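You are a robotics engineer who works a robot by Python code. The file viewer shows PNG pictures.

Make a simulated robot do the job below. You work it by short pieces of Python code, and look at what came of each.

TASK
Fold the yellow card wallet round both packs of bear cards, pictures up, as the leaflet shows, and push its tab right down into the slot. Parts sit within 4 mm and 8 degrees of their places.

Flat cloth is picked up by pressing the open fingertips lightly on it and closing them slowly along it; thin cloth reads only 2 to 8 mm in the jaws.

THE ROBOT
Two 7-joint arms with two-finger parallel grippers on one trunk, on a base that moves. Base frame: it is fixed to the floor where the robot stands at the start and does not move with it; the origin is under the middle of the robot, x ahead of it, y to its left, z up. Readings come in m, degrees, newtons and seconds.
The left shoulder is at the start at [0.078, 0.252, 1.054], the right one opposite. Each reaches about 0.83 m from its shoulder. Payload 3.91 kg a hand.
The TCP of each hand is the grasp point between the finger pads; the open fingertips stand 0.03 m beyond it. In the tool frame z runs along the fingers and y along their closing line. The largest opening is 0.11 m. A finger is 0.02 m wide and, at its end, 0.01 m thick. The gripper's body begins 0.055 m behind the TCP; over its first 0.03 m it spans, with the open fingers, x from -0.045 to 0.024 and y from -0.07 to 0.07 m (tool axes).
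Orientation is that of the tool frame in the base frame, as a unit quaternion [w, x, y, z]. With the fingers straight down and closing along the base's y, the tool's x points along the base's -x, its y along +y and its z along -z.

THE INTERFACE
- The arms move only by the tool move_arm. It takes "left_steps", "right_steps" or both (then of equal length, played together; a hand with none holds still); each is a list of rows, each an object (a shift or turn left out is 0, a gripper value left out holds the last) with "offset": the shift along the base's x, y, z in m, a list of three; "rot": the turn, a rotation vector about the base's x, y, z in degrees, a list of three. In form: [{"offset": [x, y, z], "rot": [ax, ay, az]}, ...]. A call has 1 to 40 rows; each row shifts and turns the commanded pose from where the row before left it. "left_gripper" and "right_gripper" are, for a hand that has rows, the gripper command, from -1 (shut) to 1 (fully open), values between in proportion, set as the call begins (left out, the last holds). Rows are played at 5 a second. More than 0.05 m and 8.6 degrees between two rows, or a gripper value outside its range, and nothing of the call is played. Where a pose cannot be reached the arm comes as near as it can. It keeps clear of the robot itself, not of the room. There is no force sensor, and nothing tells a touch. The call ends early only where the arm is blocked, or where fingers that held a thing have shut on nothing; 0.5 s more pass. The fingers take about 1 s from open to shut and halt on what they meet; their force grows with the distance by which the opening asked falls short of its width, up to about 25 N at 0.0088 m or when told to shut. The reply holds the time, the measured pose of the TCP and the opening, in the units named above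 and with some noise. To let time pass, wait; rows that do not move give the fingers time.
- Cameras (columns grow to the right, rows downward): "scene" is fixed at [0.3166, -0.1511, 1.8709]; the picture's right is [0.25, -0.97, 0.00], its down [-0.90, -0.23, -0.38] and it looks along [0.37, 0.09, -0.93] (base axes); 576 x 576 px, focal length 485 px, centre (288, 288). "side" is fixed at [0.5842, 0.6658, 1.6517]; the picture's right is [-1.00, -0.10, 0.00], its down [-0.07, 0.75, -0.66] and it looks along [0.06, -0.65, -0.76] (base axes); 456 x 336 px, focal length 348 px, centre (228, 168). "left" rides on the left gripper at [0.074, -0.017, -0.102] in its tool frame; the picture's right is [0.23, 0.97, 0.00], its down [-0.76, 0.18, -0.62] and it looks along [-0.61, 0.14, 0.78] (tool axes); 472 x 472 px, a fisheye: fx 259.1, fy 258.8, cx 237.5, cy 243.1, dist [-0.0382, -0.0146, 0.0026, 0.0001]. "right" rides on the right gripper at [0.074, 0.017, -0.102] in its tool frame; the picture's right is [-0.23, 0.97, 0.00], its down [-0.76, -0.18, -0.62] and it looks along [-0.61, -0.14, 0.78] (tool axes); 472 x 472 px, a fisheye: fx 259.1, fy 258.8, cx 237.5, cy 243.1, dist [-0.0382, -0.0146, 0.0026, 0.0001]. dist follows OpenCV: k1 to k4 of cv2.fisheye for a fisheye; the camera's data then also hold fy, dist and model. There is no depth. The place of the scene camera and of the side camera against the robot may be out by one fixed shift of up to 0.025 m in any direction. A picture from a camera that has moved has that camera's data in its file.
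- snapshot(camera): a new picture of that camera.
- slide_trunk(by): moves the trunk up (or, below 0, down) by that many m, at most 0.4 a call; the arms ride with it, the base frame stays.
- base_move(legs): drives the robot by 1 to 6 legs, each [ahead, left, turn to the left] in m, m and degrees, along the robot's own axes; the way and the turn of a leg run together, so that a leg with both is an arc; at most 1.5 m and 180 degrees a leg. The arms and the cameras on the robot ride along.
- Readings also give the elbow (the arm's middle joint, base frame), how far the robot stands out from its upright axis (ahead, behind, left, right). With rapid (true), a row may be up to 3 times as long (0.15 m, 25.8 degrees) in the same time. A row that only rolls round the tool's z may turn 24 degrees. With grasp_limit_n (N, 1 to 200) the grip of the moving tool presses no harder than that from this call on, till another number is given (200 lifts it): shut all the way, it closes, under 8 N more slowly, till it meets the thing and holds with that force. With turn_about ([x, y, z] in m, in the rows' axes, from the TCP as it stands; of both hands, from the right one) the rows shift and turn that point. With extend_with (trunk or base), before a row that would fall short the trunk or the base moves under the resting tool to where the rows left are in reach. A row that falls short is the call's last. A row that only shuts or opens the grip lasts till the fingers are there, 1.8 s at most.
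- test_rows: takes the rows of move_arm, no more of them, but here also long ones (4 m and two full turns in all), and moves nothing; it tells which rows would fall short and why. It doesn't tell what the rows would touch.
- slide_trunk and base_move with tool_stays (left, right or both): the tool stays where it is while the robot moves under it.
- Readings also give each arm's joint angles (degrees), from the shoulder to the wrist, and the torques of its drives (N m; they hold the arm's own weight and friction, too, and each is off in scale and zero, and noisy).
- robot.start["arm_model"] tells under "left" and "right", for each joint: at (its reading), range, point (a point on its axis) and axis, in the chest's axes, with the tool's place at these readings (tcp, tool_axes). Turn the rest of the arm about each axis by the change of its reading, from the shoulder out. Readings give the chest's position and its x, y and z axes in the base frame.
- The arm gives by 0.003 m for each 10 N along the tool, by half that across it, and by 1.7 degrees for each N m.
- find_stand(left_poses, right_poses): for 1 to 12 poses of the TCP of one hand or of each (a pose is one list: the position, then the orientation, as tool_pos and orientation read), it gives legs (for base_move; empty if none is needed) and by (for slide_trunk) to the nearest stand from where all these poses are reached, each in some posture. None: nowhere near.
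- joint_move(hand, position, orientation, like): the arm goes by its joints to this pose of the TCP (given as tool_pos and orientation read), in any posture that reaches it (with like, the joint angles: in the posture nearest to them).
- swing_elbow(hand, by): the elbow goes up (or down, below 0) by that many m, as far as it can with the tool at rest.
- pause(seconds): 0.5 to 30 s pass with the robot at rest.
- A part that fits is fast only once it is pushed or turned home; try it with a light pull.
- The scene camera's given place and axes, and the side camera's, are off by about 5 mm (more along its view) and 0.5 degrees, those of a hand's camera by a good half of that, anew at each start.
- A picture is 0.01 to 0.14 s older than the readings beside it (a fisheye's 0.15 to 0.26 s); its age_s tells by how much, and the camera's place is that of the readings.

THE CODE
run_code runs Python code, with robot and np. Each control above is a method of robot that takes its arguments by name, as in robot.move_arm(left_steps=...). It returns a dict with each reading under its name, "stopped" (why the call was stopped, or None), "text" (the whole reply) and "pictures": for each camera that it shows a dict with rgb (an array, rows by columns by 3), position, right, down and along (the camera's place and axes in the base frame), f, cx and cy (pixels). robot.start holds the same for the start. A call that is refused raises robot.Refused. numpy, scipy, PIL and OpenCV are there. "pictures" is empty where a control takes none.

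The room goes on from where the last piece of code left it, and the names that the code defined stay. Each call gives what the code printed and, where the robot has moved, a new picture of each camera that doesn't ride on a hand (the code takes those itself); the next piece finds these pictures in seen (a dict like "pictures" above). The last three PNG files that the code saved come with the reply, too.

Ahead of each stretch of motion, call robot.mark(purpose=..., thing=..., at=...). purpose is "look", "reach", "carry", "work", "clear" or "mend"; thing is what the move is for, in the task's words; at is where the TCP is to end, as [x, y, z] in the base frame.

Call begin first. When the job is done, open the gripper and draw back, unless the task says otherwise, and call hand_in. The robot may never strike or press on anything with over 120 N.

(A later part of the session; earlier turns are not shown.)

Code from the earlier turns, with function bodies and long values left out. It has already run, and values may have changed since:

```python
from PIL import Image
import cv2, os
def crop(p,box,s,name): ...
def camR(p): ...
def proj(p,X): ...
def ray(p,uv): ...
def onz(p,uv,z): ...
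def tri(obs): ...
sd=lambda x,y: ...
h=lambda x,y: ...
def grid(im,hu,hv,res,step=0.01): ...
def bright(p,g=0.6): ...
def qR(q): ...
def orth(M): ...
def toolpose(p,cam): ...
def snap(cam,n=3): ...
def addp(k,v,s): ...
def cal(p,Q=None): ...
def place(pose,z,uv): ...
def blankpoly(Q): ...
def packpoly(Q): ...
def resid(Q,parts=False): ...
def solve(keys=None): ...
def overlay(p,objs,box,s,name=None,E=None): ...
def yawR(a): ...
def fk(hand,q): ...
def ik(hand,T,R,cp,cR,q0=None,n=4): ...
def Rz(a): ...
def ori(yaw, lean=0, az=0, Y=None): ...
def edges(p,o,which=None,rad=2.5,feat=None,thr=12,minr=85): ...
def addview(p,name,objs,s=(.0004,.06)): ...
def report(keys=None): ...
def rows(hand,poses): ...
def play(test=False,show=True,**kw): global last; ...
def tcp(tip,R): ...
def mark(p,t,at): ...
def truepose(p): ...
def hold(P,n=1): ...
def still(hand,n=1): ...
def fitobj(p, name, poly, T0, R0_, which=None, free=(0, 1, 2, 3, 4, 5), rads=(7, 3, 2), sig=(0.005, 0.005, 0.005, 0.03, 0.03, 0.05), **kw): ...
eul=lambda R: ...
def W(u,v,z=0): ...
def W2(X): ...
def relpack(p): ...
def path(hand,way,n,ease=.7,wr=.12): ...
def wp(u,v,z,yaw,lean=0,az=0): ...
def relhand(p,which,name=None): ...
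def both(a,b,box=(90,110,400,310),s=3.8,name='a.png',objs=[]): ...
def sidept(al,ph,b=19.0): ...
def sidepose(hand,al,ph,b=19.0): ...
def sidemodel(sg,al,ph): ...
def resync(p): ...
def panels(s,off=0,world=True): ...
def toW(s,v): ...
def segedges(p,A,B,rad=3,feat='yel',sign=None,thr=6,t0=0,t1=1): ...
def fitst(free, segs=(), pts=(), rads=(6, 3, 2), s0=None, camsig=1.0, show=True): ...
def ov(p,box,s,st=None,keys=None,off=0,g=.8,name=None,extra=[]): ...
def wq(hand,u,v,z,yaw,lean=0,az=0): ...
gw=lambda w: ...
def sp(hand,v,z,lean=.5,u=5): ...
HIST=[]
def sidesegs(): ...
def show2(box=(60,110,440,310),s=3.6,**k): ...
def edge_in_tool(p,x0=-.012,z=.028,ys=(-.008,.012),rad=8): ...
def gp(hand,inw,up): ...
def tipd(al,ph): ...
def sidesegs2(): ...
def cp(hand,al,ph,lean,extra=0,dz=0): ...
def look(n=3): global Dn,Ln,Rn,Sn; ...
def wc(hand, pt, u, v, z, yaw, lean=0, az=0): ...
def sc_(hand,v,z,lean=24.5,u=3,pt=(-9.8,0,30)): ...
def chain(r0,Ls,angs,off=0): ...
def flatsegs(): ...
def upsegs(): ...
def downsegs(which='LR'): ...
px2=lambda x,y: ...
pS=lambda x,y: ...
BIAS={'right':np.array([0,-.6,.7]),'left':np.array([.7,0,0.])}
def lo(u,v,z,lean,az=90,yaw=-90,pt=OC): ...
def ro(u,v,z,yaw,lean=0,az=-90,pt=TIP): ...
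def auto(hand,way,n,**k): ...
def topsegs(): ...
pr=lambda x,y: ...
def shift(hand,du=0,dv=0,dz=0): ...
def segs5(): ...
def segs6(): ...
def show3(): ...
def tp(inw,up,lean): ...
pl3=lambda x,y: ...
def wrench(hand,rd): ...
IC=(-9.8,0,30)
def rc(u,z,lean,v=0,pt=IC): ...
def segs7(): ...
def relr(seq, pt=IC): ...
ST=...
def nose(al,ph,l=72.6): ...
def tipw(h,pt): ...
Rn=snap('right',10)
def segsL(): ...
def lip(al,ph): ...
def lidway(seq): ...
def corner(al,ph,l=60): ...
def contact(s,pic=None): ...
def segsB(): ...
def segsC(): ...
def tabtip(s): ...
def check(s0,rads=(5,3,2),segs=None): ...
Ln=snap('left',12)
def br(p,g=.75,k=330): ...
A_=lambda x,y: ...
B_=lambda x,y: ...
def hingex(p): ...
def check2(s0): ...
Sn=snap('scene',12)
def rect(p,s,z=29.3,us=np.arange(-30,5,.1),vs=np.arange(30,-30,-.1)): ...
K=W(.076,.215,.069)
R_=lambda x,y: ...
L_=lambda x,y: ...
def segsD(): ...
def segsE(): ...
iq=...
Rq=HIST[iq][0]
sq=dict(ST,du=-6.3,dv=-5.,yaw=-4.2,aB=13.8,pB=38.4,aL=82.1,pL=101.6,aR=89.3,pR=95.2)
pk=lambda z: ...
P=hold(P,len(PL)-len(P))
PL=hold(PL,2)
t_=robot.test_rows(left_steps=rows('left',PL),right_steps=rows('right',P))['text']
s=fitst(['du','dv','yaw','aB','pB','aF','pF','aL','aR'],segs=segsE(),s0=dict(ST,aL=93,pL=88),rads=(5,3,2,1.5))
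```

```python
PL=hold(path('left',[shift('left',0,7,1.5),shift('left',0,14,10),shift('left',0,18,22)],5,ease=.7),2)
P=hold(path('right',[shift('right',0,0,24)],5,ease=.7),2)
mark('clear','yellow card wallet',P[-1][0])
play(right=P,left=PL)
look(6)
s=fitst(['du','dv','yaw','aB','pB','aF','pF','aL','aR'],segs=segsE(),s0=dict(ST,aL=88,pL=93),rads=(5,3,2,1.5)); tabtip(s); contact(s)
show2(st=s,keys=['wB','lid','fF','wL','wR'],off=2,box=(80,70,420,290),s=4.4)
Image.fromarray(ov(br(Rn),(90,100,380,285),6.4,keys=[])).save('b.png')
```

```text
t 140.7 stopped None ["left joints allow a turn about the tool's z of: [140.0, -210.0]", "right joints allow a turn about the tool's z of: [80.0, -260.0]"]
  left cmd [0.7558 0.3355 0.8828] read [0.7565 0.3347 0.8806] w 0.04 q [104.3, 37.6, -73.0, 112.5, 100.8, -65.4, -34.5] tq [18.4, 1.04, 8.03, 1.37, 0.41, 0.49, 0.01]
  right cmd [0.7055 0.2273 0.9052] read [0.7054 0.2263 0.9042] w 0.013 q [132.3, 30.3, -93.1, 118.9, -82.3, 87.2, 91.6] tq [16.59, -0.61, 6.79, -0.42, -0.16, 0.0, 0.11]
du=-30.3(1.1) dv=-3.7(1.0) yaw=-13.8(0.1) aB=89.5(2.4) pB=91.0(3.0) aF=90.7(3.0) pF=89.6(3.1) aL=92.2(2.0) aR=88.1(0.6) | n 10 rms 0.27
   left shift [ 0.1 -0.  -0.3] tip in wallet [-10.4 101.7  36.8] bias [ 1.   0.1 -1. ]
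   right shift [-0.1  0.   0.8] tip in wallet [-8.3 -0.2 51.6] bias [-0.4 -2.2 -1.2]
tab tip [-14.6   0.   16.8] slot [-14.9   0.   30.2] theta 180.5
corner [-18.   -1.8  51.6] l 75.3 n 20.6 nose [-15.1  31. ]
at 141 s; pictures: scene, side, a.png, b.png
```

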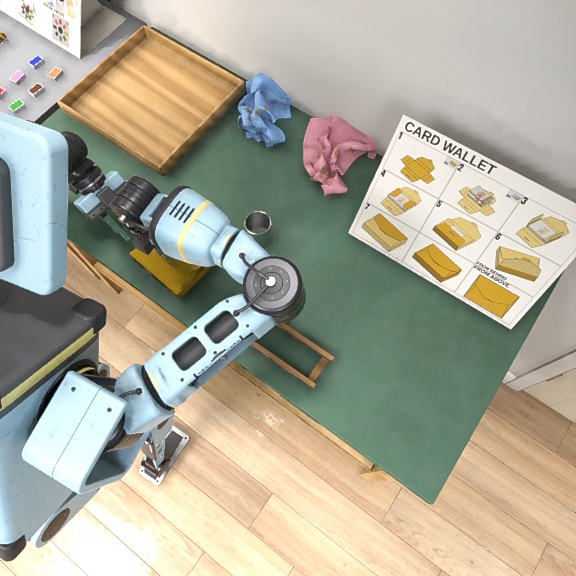

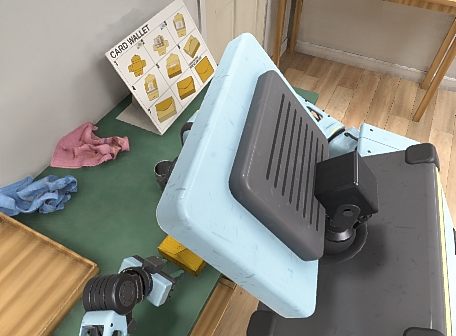

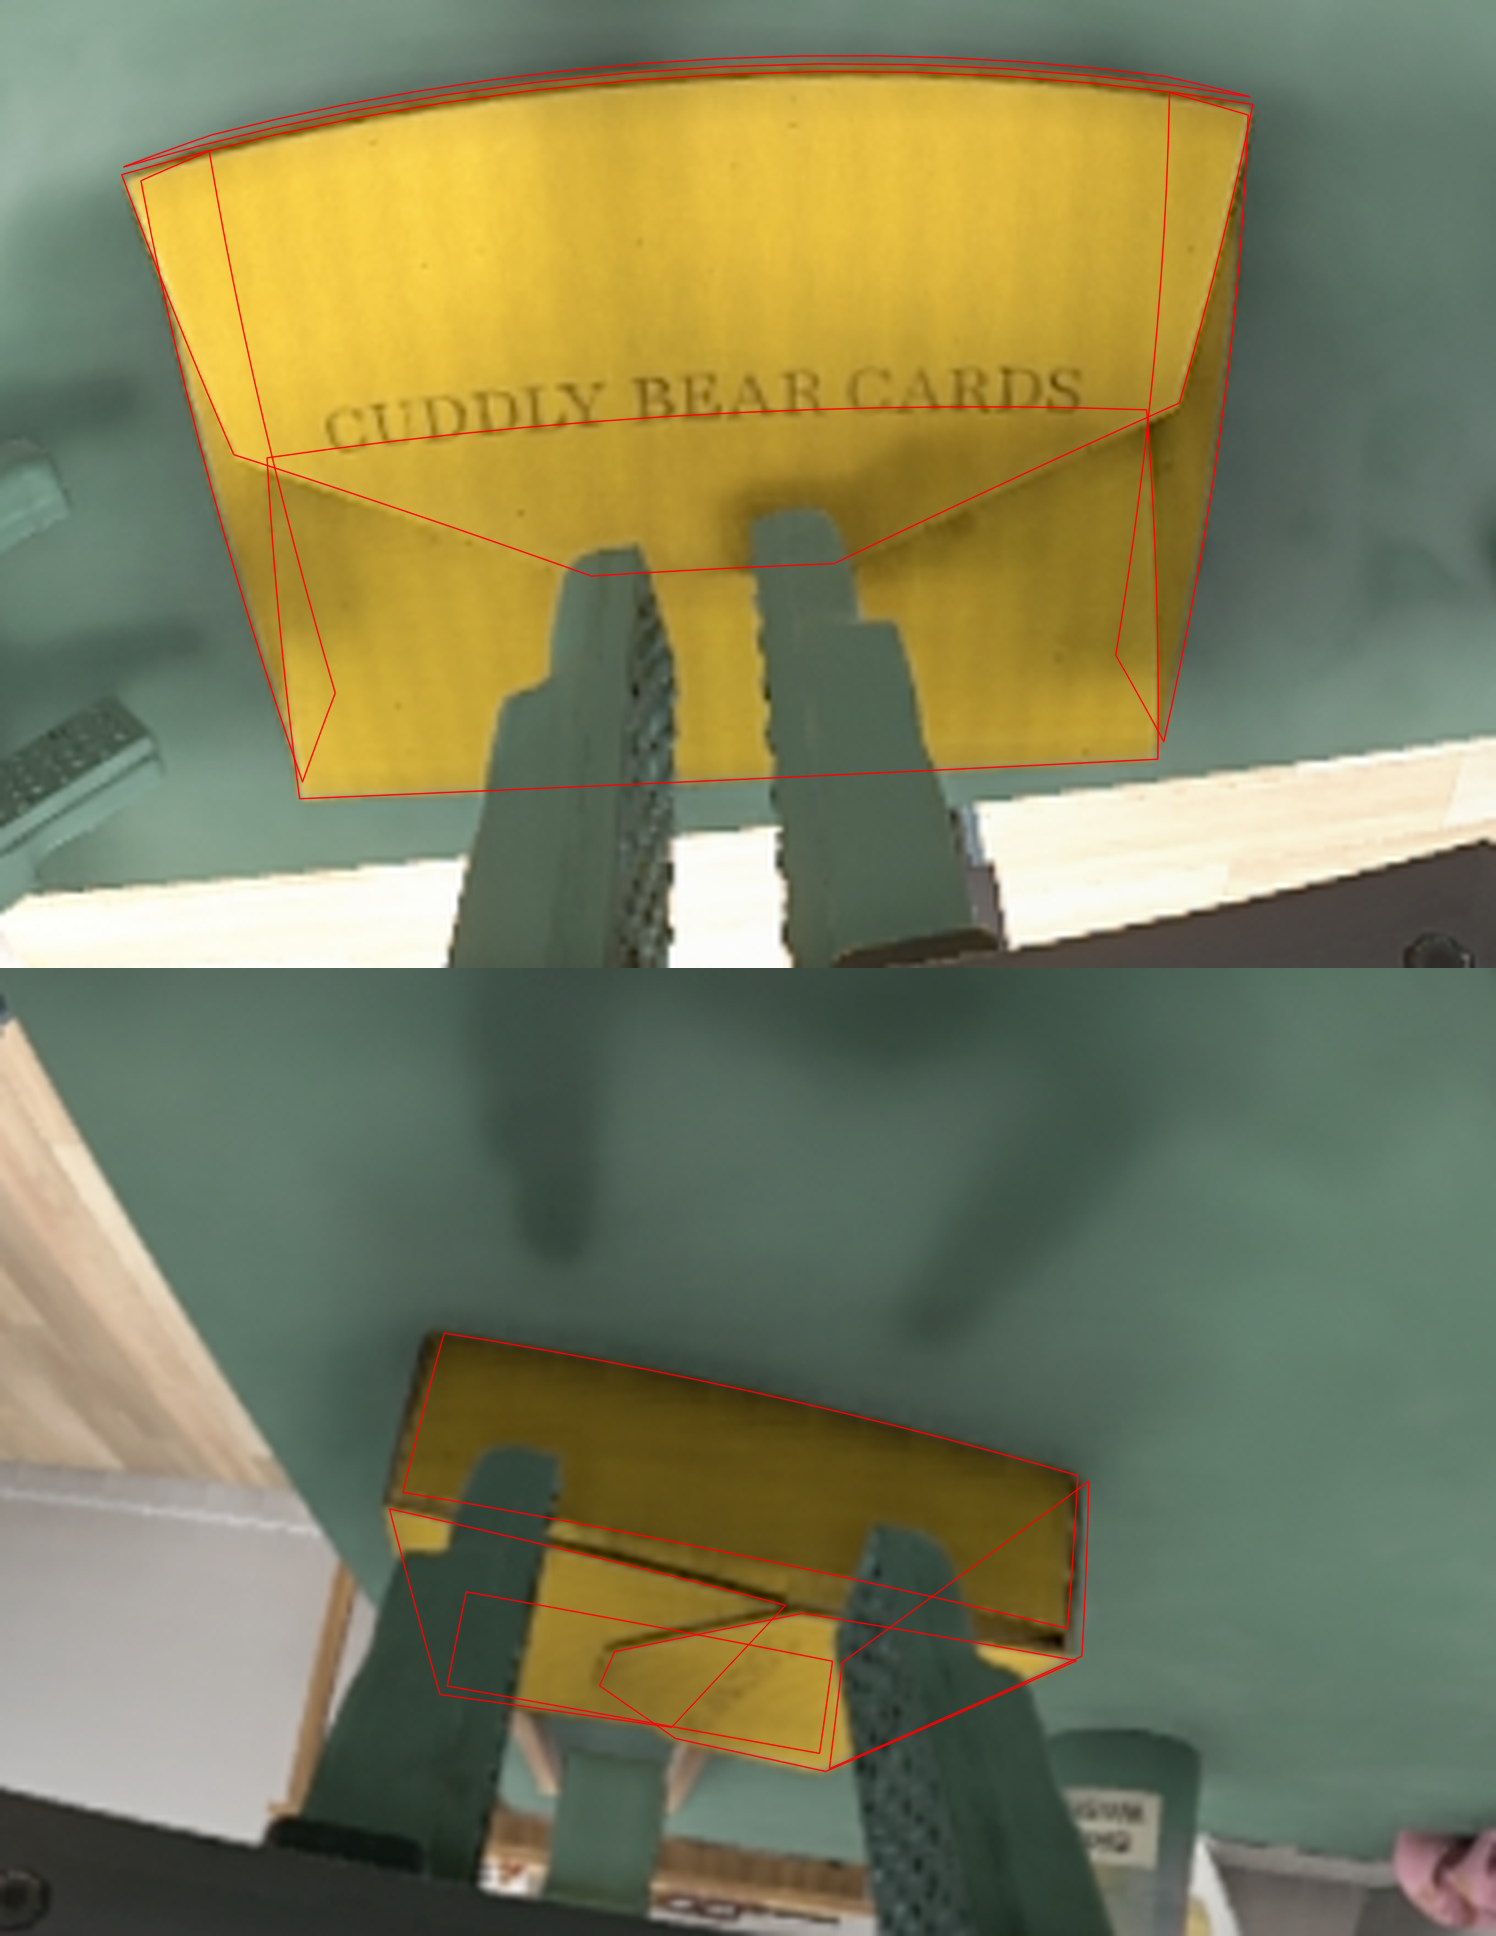

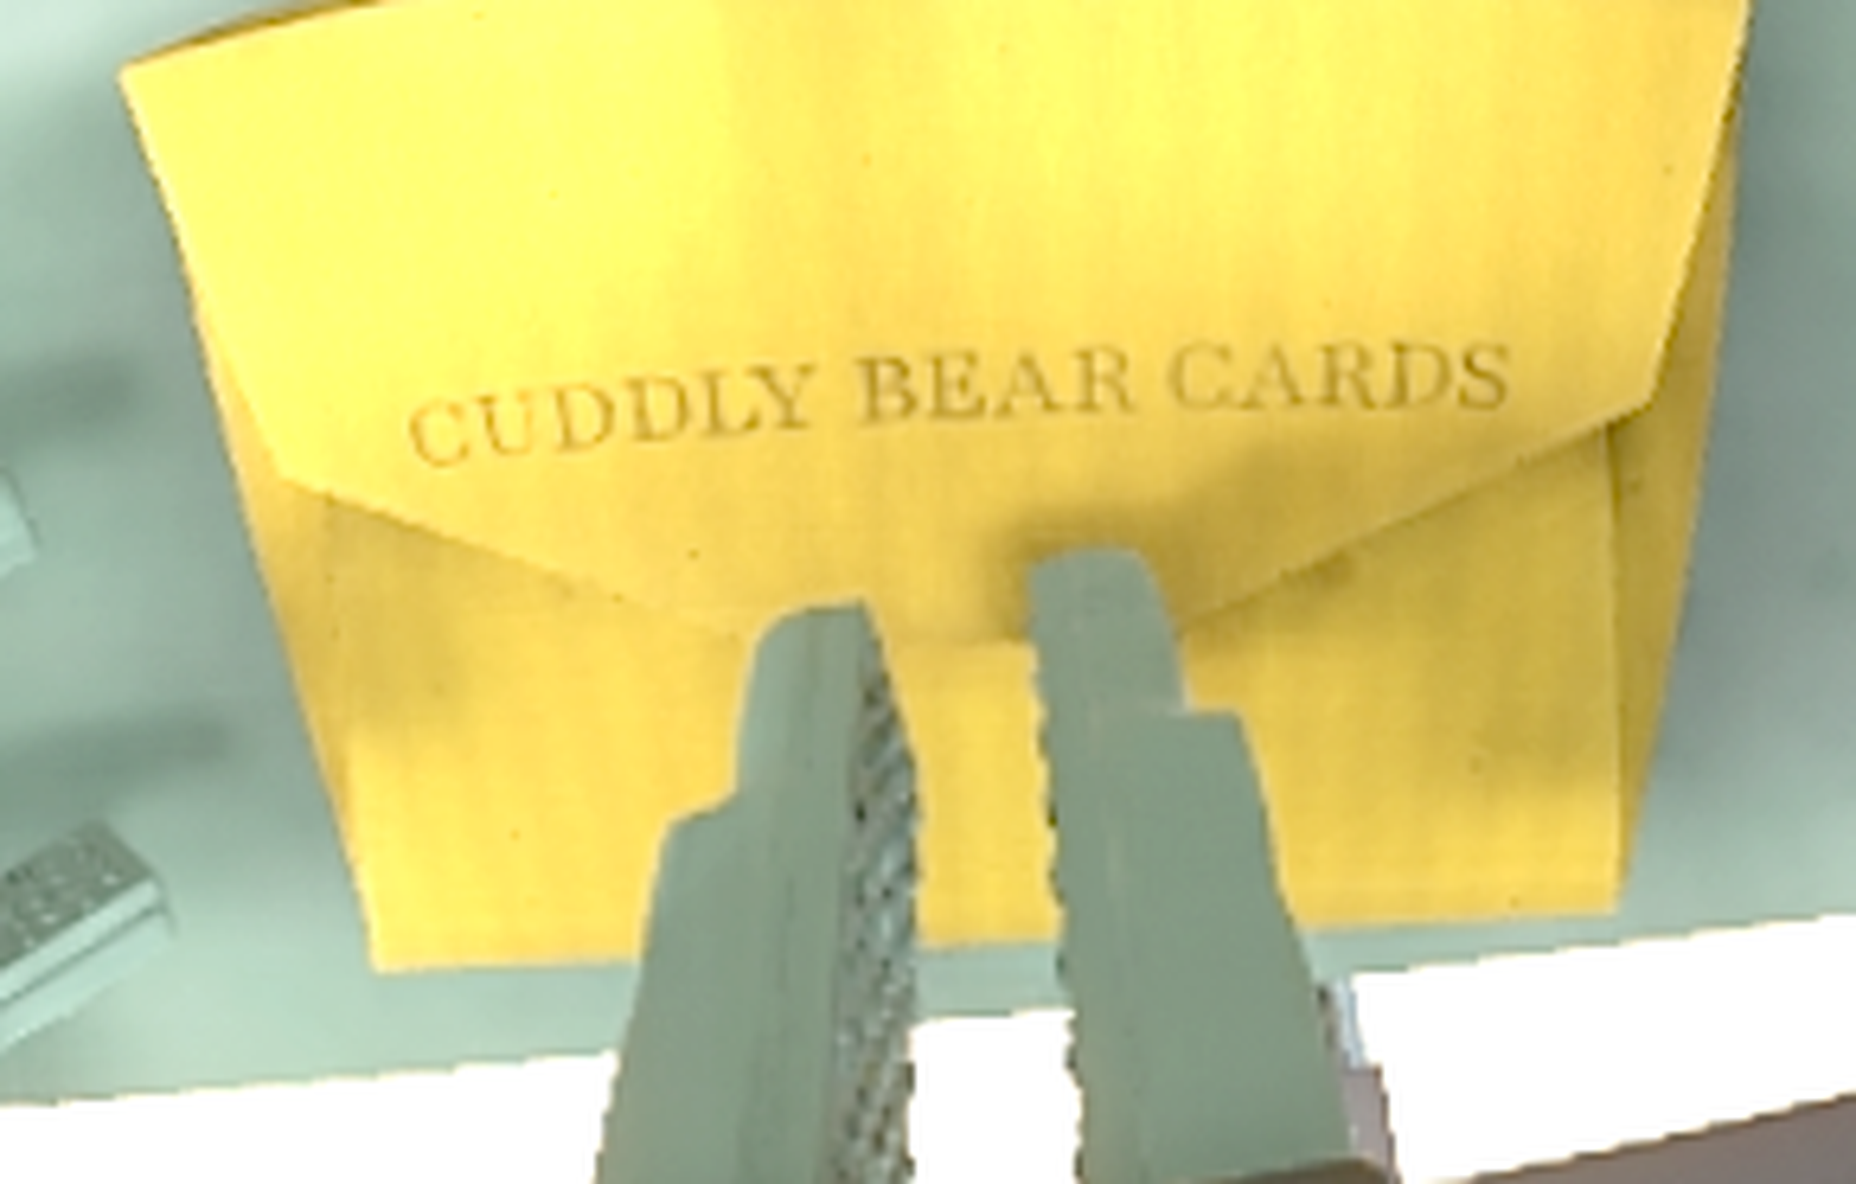

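```python
ST.update(s)
PL=path('left',[shift('left',-3,12,45),shift('left',-10,45,110)],8,ease=.8)
P=path('right',[shift('right',0,-15,45),shift('right',0,-110,110)],8,ease=.8)
t_=robot.test_rows(left_steps=rows('left',PL),right_steps=rows('right',P))['text']; print(t_)
if 'every row is in reach' in t_:
    mark('clear','yellow card wallet',P[-1][0])
    play(right=P,left=PL,right_gripper=1,left_gripper=1)
    robot.pause(seconds=3)
look(6)
segs=[(Ln,'wL',3,2),(Ln,'lid',1,2,dict(t0=.1,t1=.8)),(Ln,'fF',2,2,dict(t0=.15)),(Ln,'fF',3,2),(Ln,'wB',1,2),(Rn,'wB',1,2),(Rn,'fF',3,2),(Rn,'fL',3,2,dict(t0=.1,t1=.8)),(Rn,'fR',3,2,dict(t0=.2,t1=.85))]
s=fitst(['du','dv','yaw','aB','pB','aF','pF','aL','aR'],segs=segs,s0=ST,rads=(3,2,1.5)); tabtip(s)
Image.fromarray(np.hstack([ov(p,(60,60,400,330),2.8,keys=[]) for p in(Rn,Ln)])).save('a.png')
Image.fromarray(np.hstack([cv2.resize(np.asarray(p).astype(np.uint8),None,fx=1.6,fy=1.6,interpolation=cv2.INTER_CUBIC) for p in(robot.start['pictures']['scene']['rgb'],Sn['rgb'])])).save('b.png')
```

```text
every row is in reach
t 142.7 stopped None ["left joints allow a turn about the tool's z of: [140.0, -240.0]", "right joints allow a turn about the tool's z of: [100.0, -260.0]"]
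  left cmd [0.7668 0.3802 0.9928] read [0.7684 0.3799 0.991 ] w 0.1096 q [114.0, 42.5, -64.7, 112.6, 113.9, -75.6, -32.8] tq [18.92, 1.04, 7.81, 0.03, 0.42, 0.48, 0.07]
  right cmd [0.6567 0.1286 1.0152] read [0.6555 0.1283 1.0141] w 0.1099 q [143.0, 49.0, -84.0, 124.5, -66.8, 99.2, 81.5] tq [13.2, -1.71, 6.04, -2.4, -0.19, 0.12, 0.02]
du=-34.8(4.3) dv=-2.0(1.7) yaw=-13.8(0.1) aB=84.0(8.0) pB=95.0(7.9) aF=97.5(8.1) pF=81.8(8.6) aL=90.3(3.8) aR=84.2(3.3) | n 9 rms 0.19
   left shift [-0.1  0.  -0. ] tip in wallet [-15.1 146.2 146.6] bias [ 1.4  0.  -1.1]
   right shift [ 0.1 -0.  -0.1] tip in wallet [  -4.7 -109.   162.5] bias [-1.  -0.2 -0.3]
tab tip [-11.9   0.   18.6] slot [-11.3   0.   30.6] theta 178.9
at 146 s; pictures: scene, side, a.png, b.png
```

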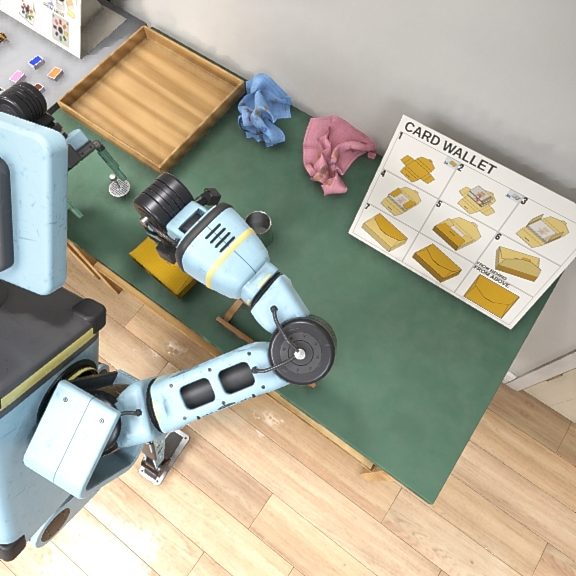

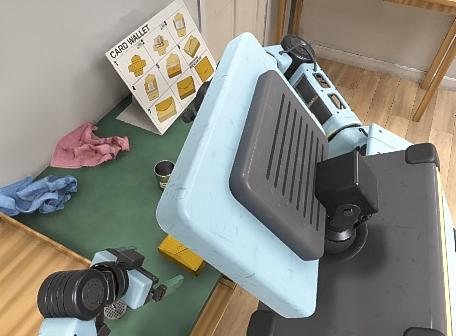

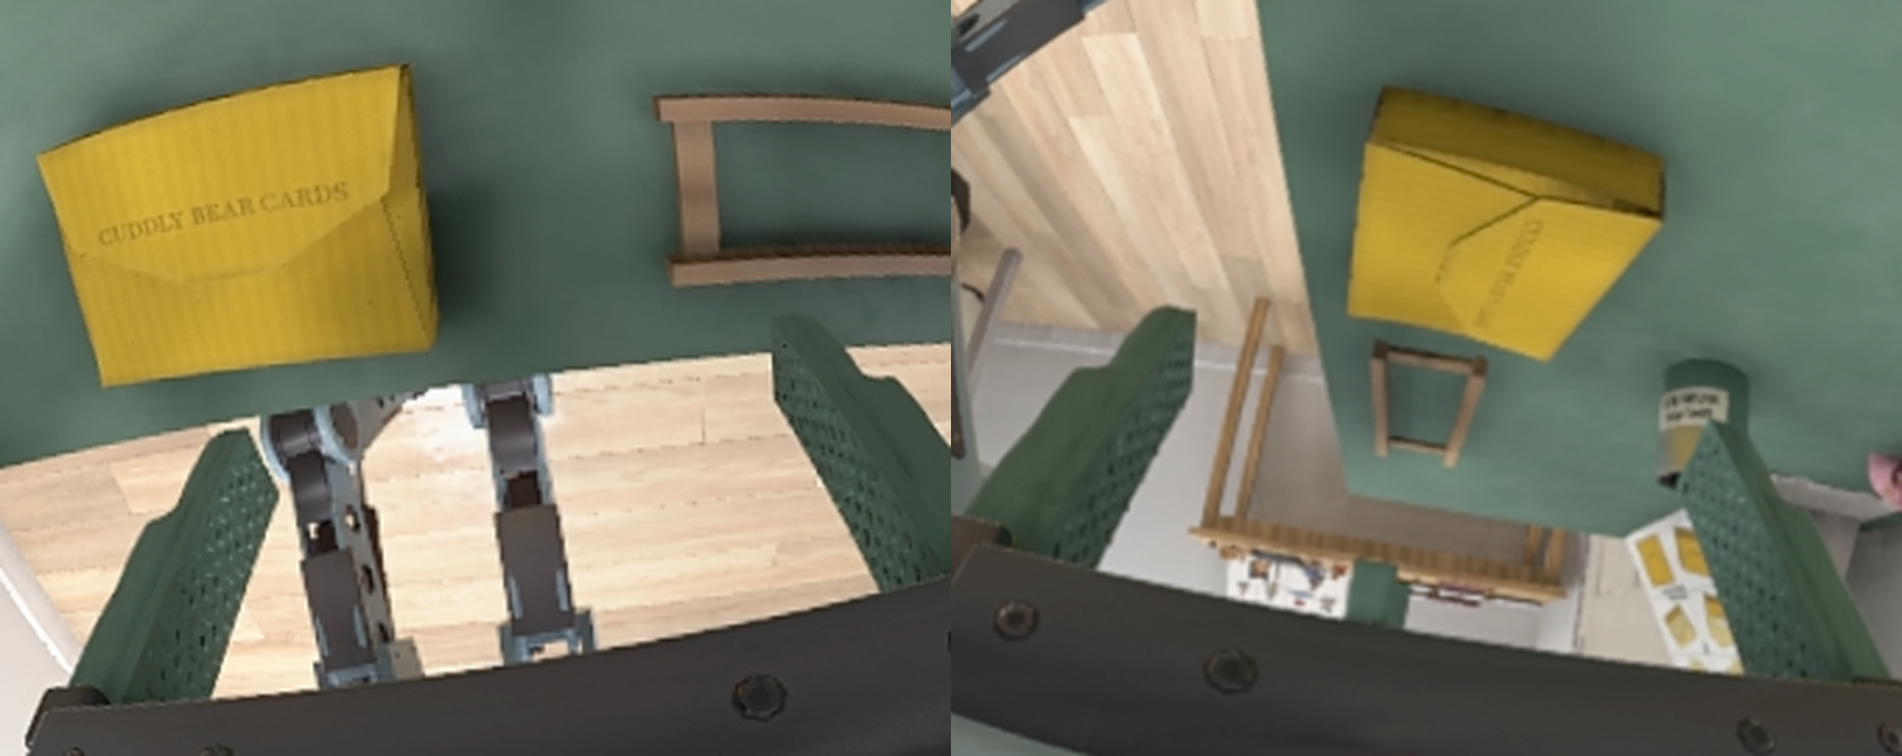

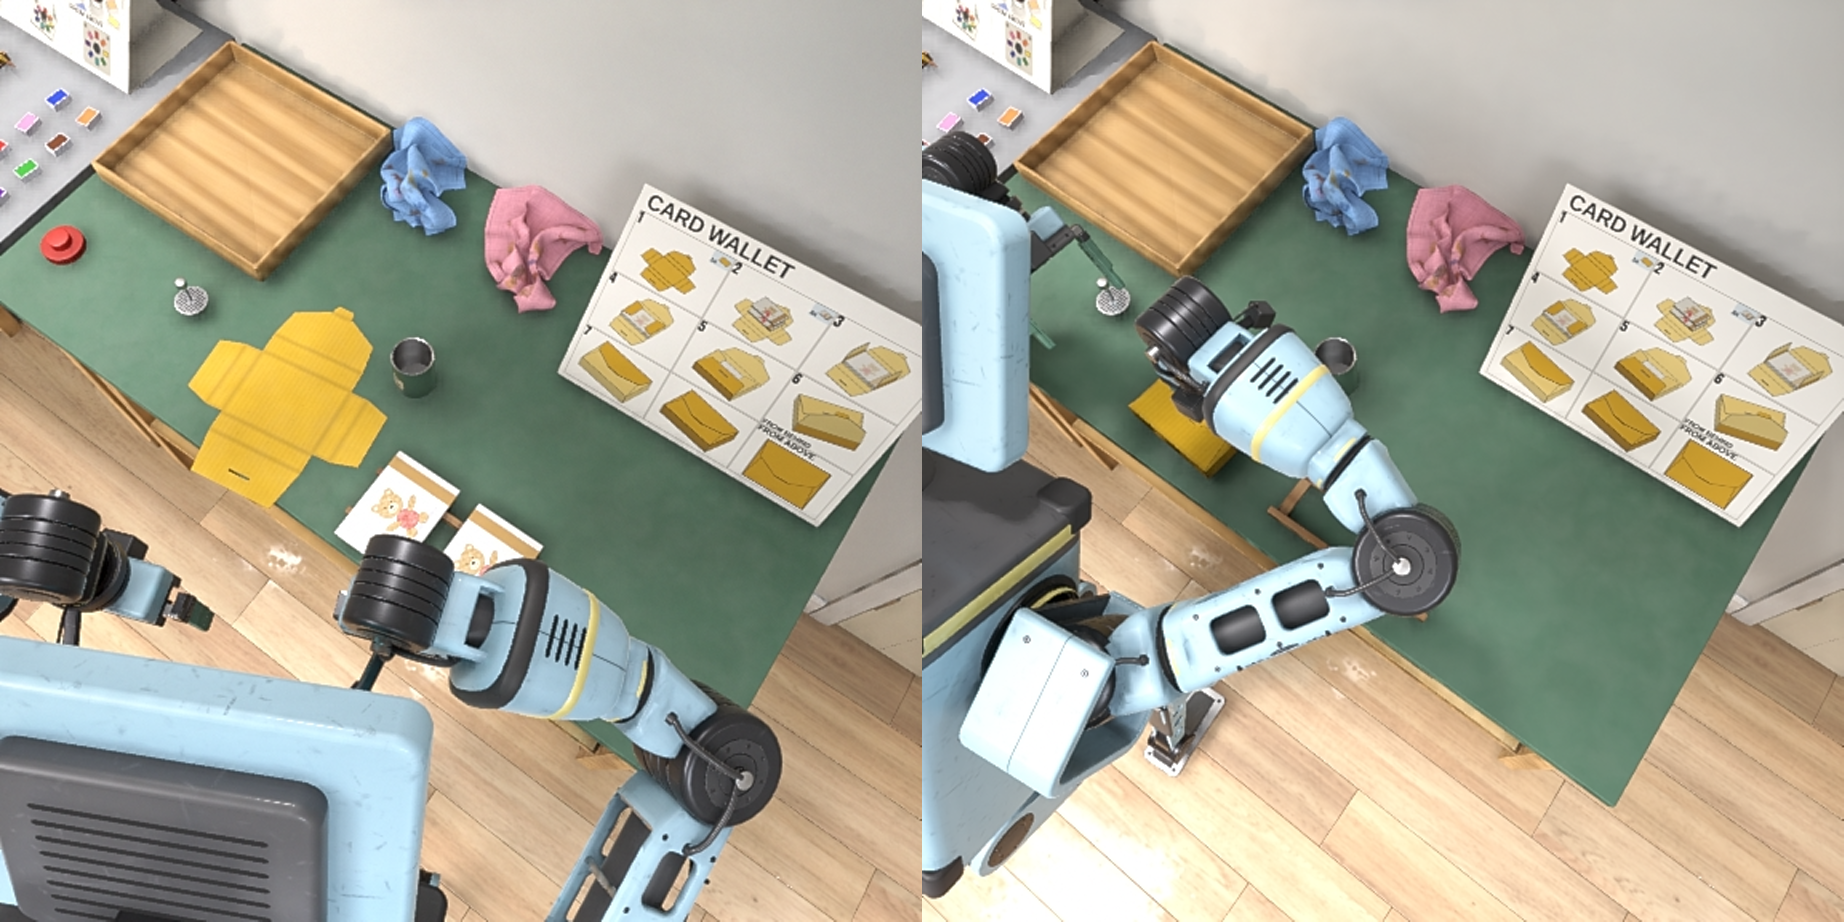

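```python
segs2=segs+[(Rn,'wR',3,2,dict(thr=3)),(Ln,'wB',0,2,dict(thr=3)),(Ln,'wF',2,2,dict(thr=3))]
segs2=[e for e in segs2 if e[1]!='fR']+[(Rn,'wR',1,2,dict(feat='lum',thr=2,t0=.1,t1=.9))]
s=fitst(['aB','pB','aF','pF','aL','aR'],segs=segs2,s0=ST,rads=(2,1.5)); tabtip(s)
nom=dict(ST,aL=90,pL=90,aR=90,pR=90,aF=90,pF=90,aB=90,pB=90)
k=['wB','lid','fF','wL','wR','wF']
Image.fromarray(np.vstack([np.hstack([ov(Rn,(65,75,225,205),6,st=nom,keys=kk,off=2),ov(Ln,(180,75,340,205),6,st=nom,keys=kk,off=2)]) for kk in(k,[])])).save('a.png')
```

```text
aB=94.2(1.1) pB=84.8(1.4) aF=86.8(1.2) pF=92.6(1.3) aL=93.5(1.3) aR=87.1(0.7) | n 11 rms 0.75
   left shift [ 1.  -0.1 -0.4] tip in wallet [-21.1 146.6 147. ] bias [ 0.3  0.2 -0.7]
   right shift [ 1.6  1.9 -0. ] tip in wallet [ -10.4 -110.7  162.5] bias [-2.5 -2.1 -0.3]
tab tip [-17.6   0.   18.6] slot [-17.    0.   30.8] theta 179.0
at 146 s; pictures: a.png
```

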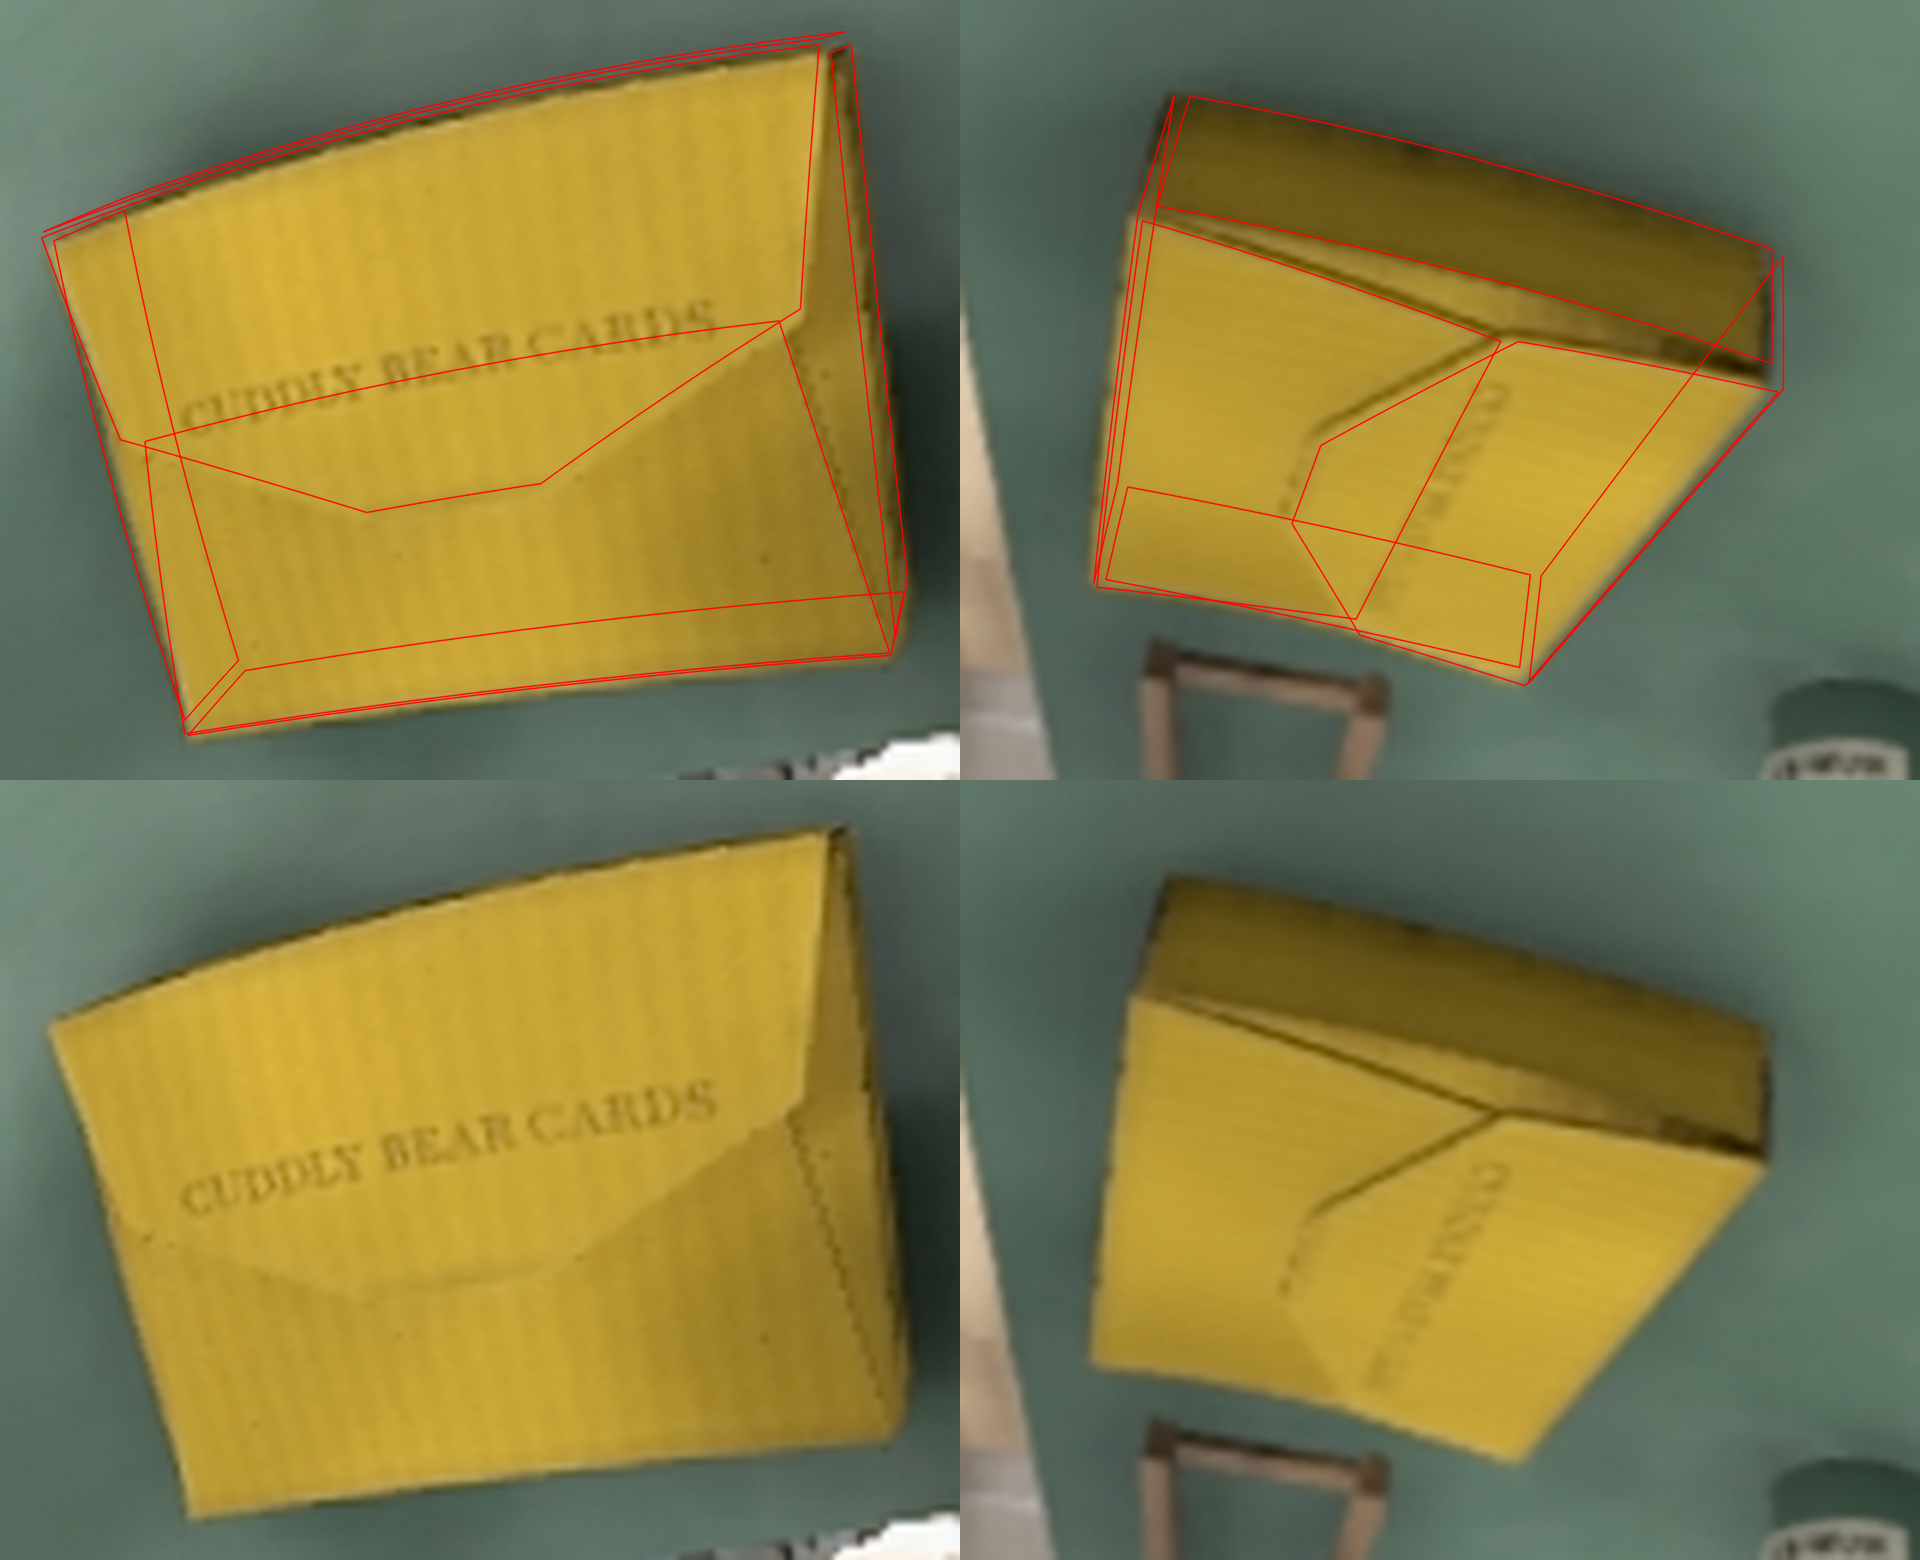

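Request:
hand_in()

```text
Handed in.
```

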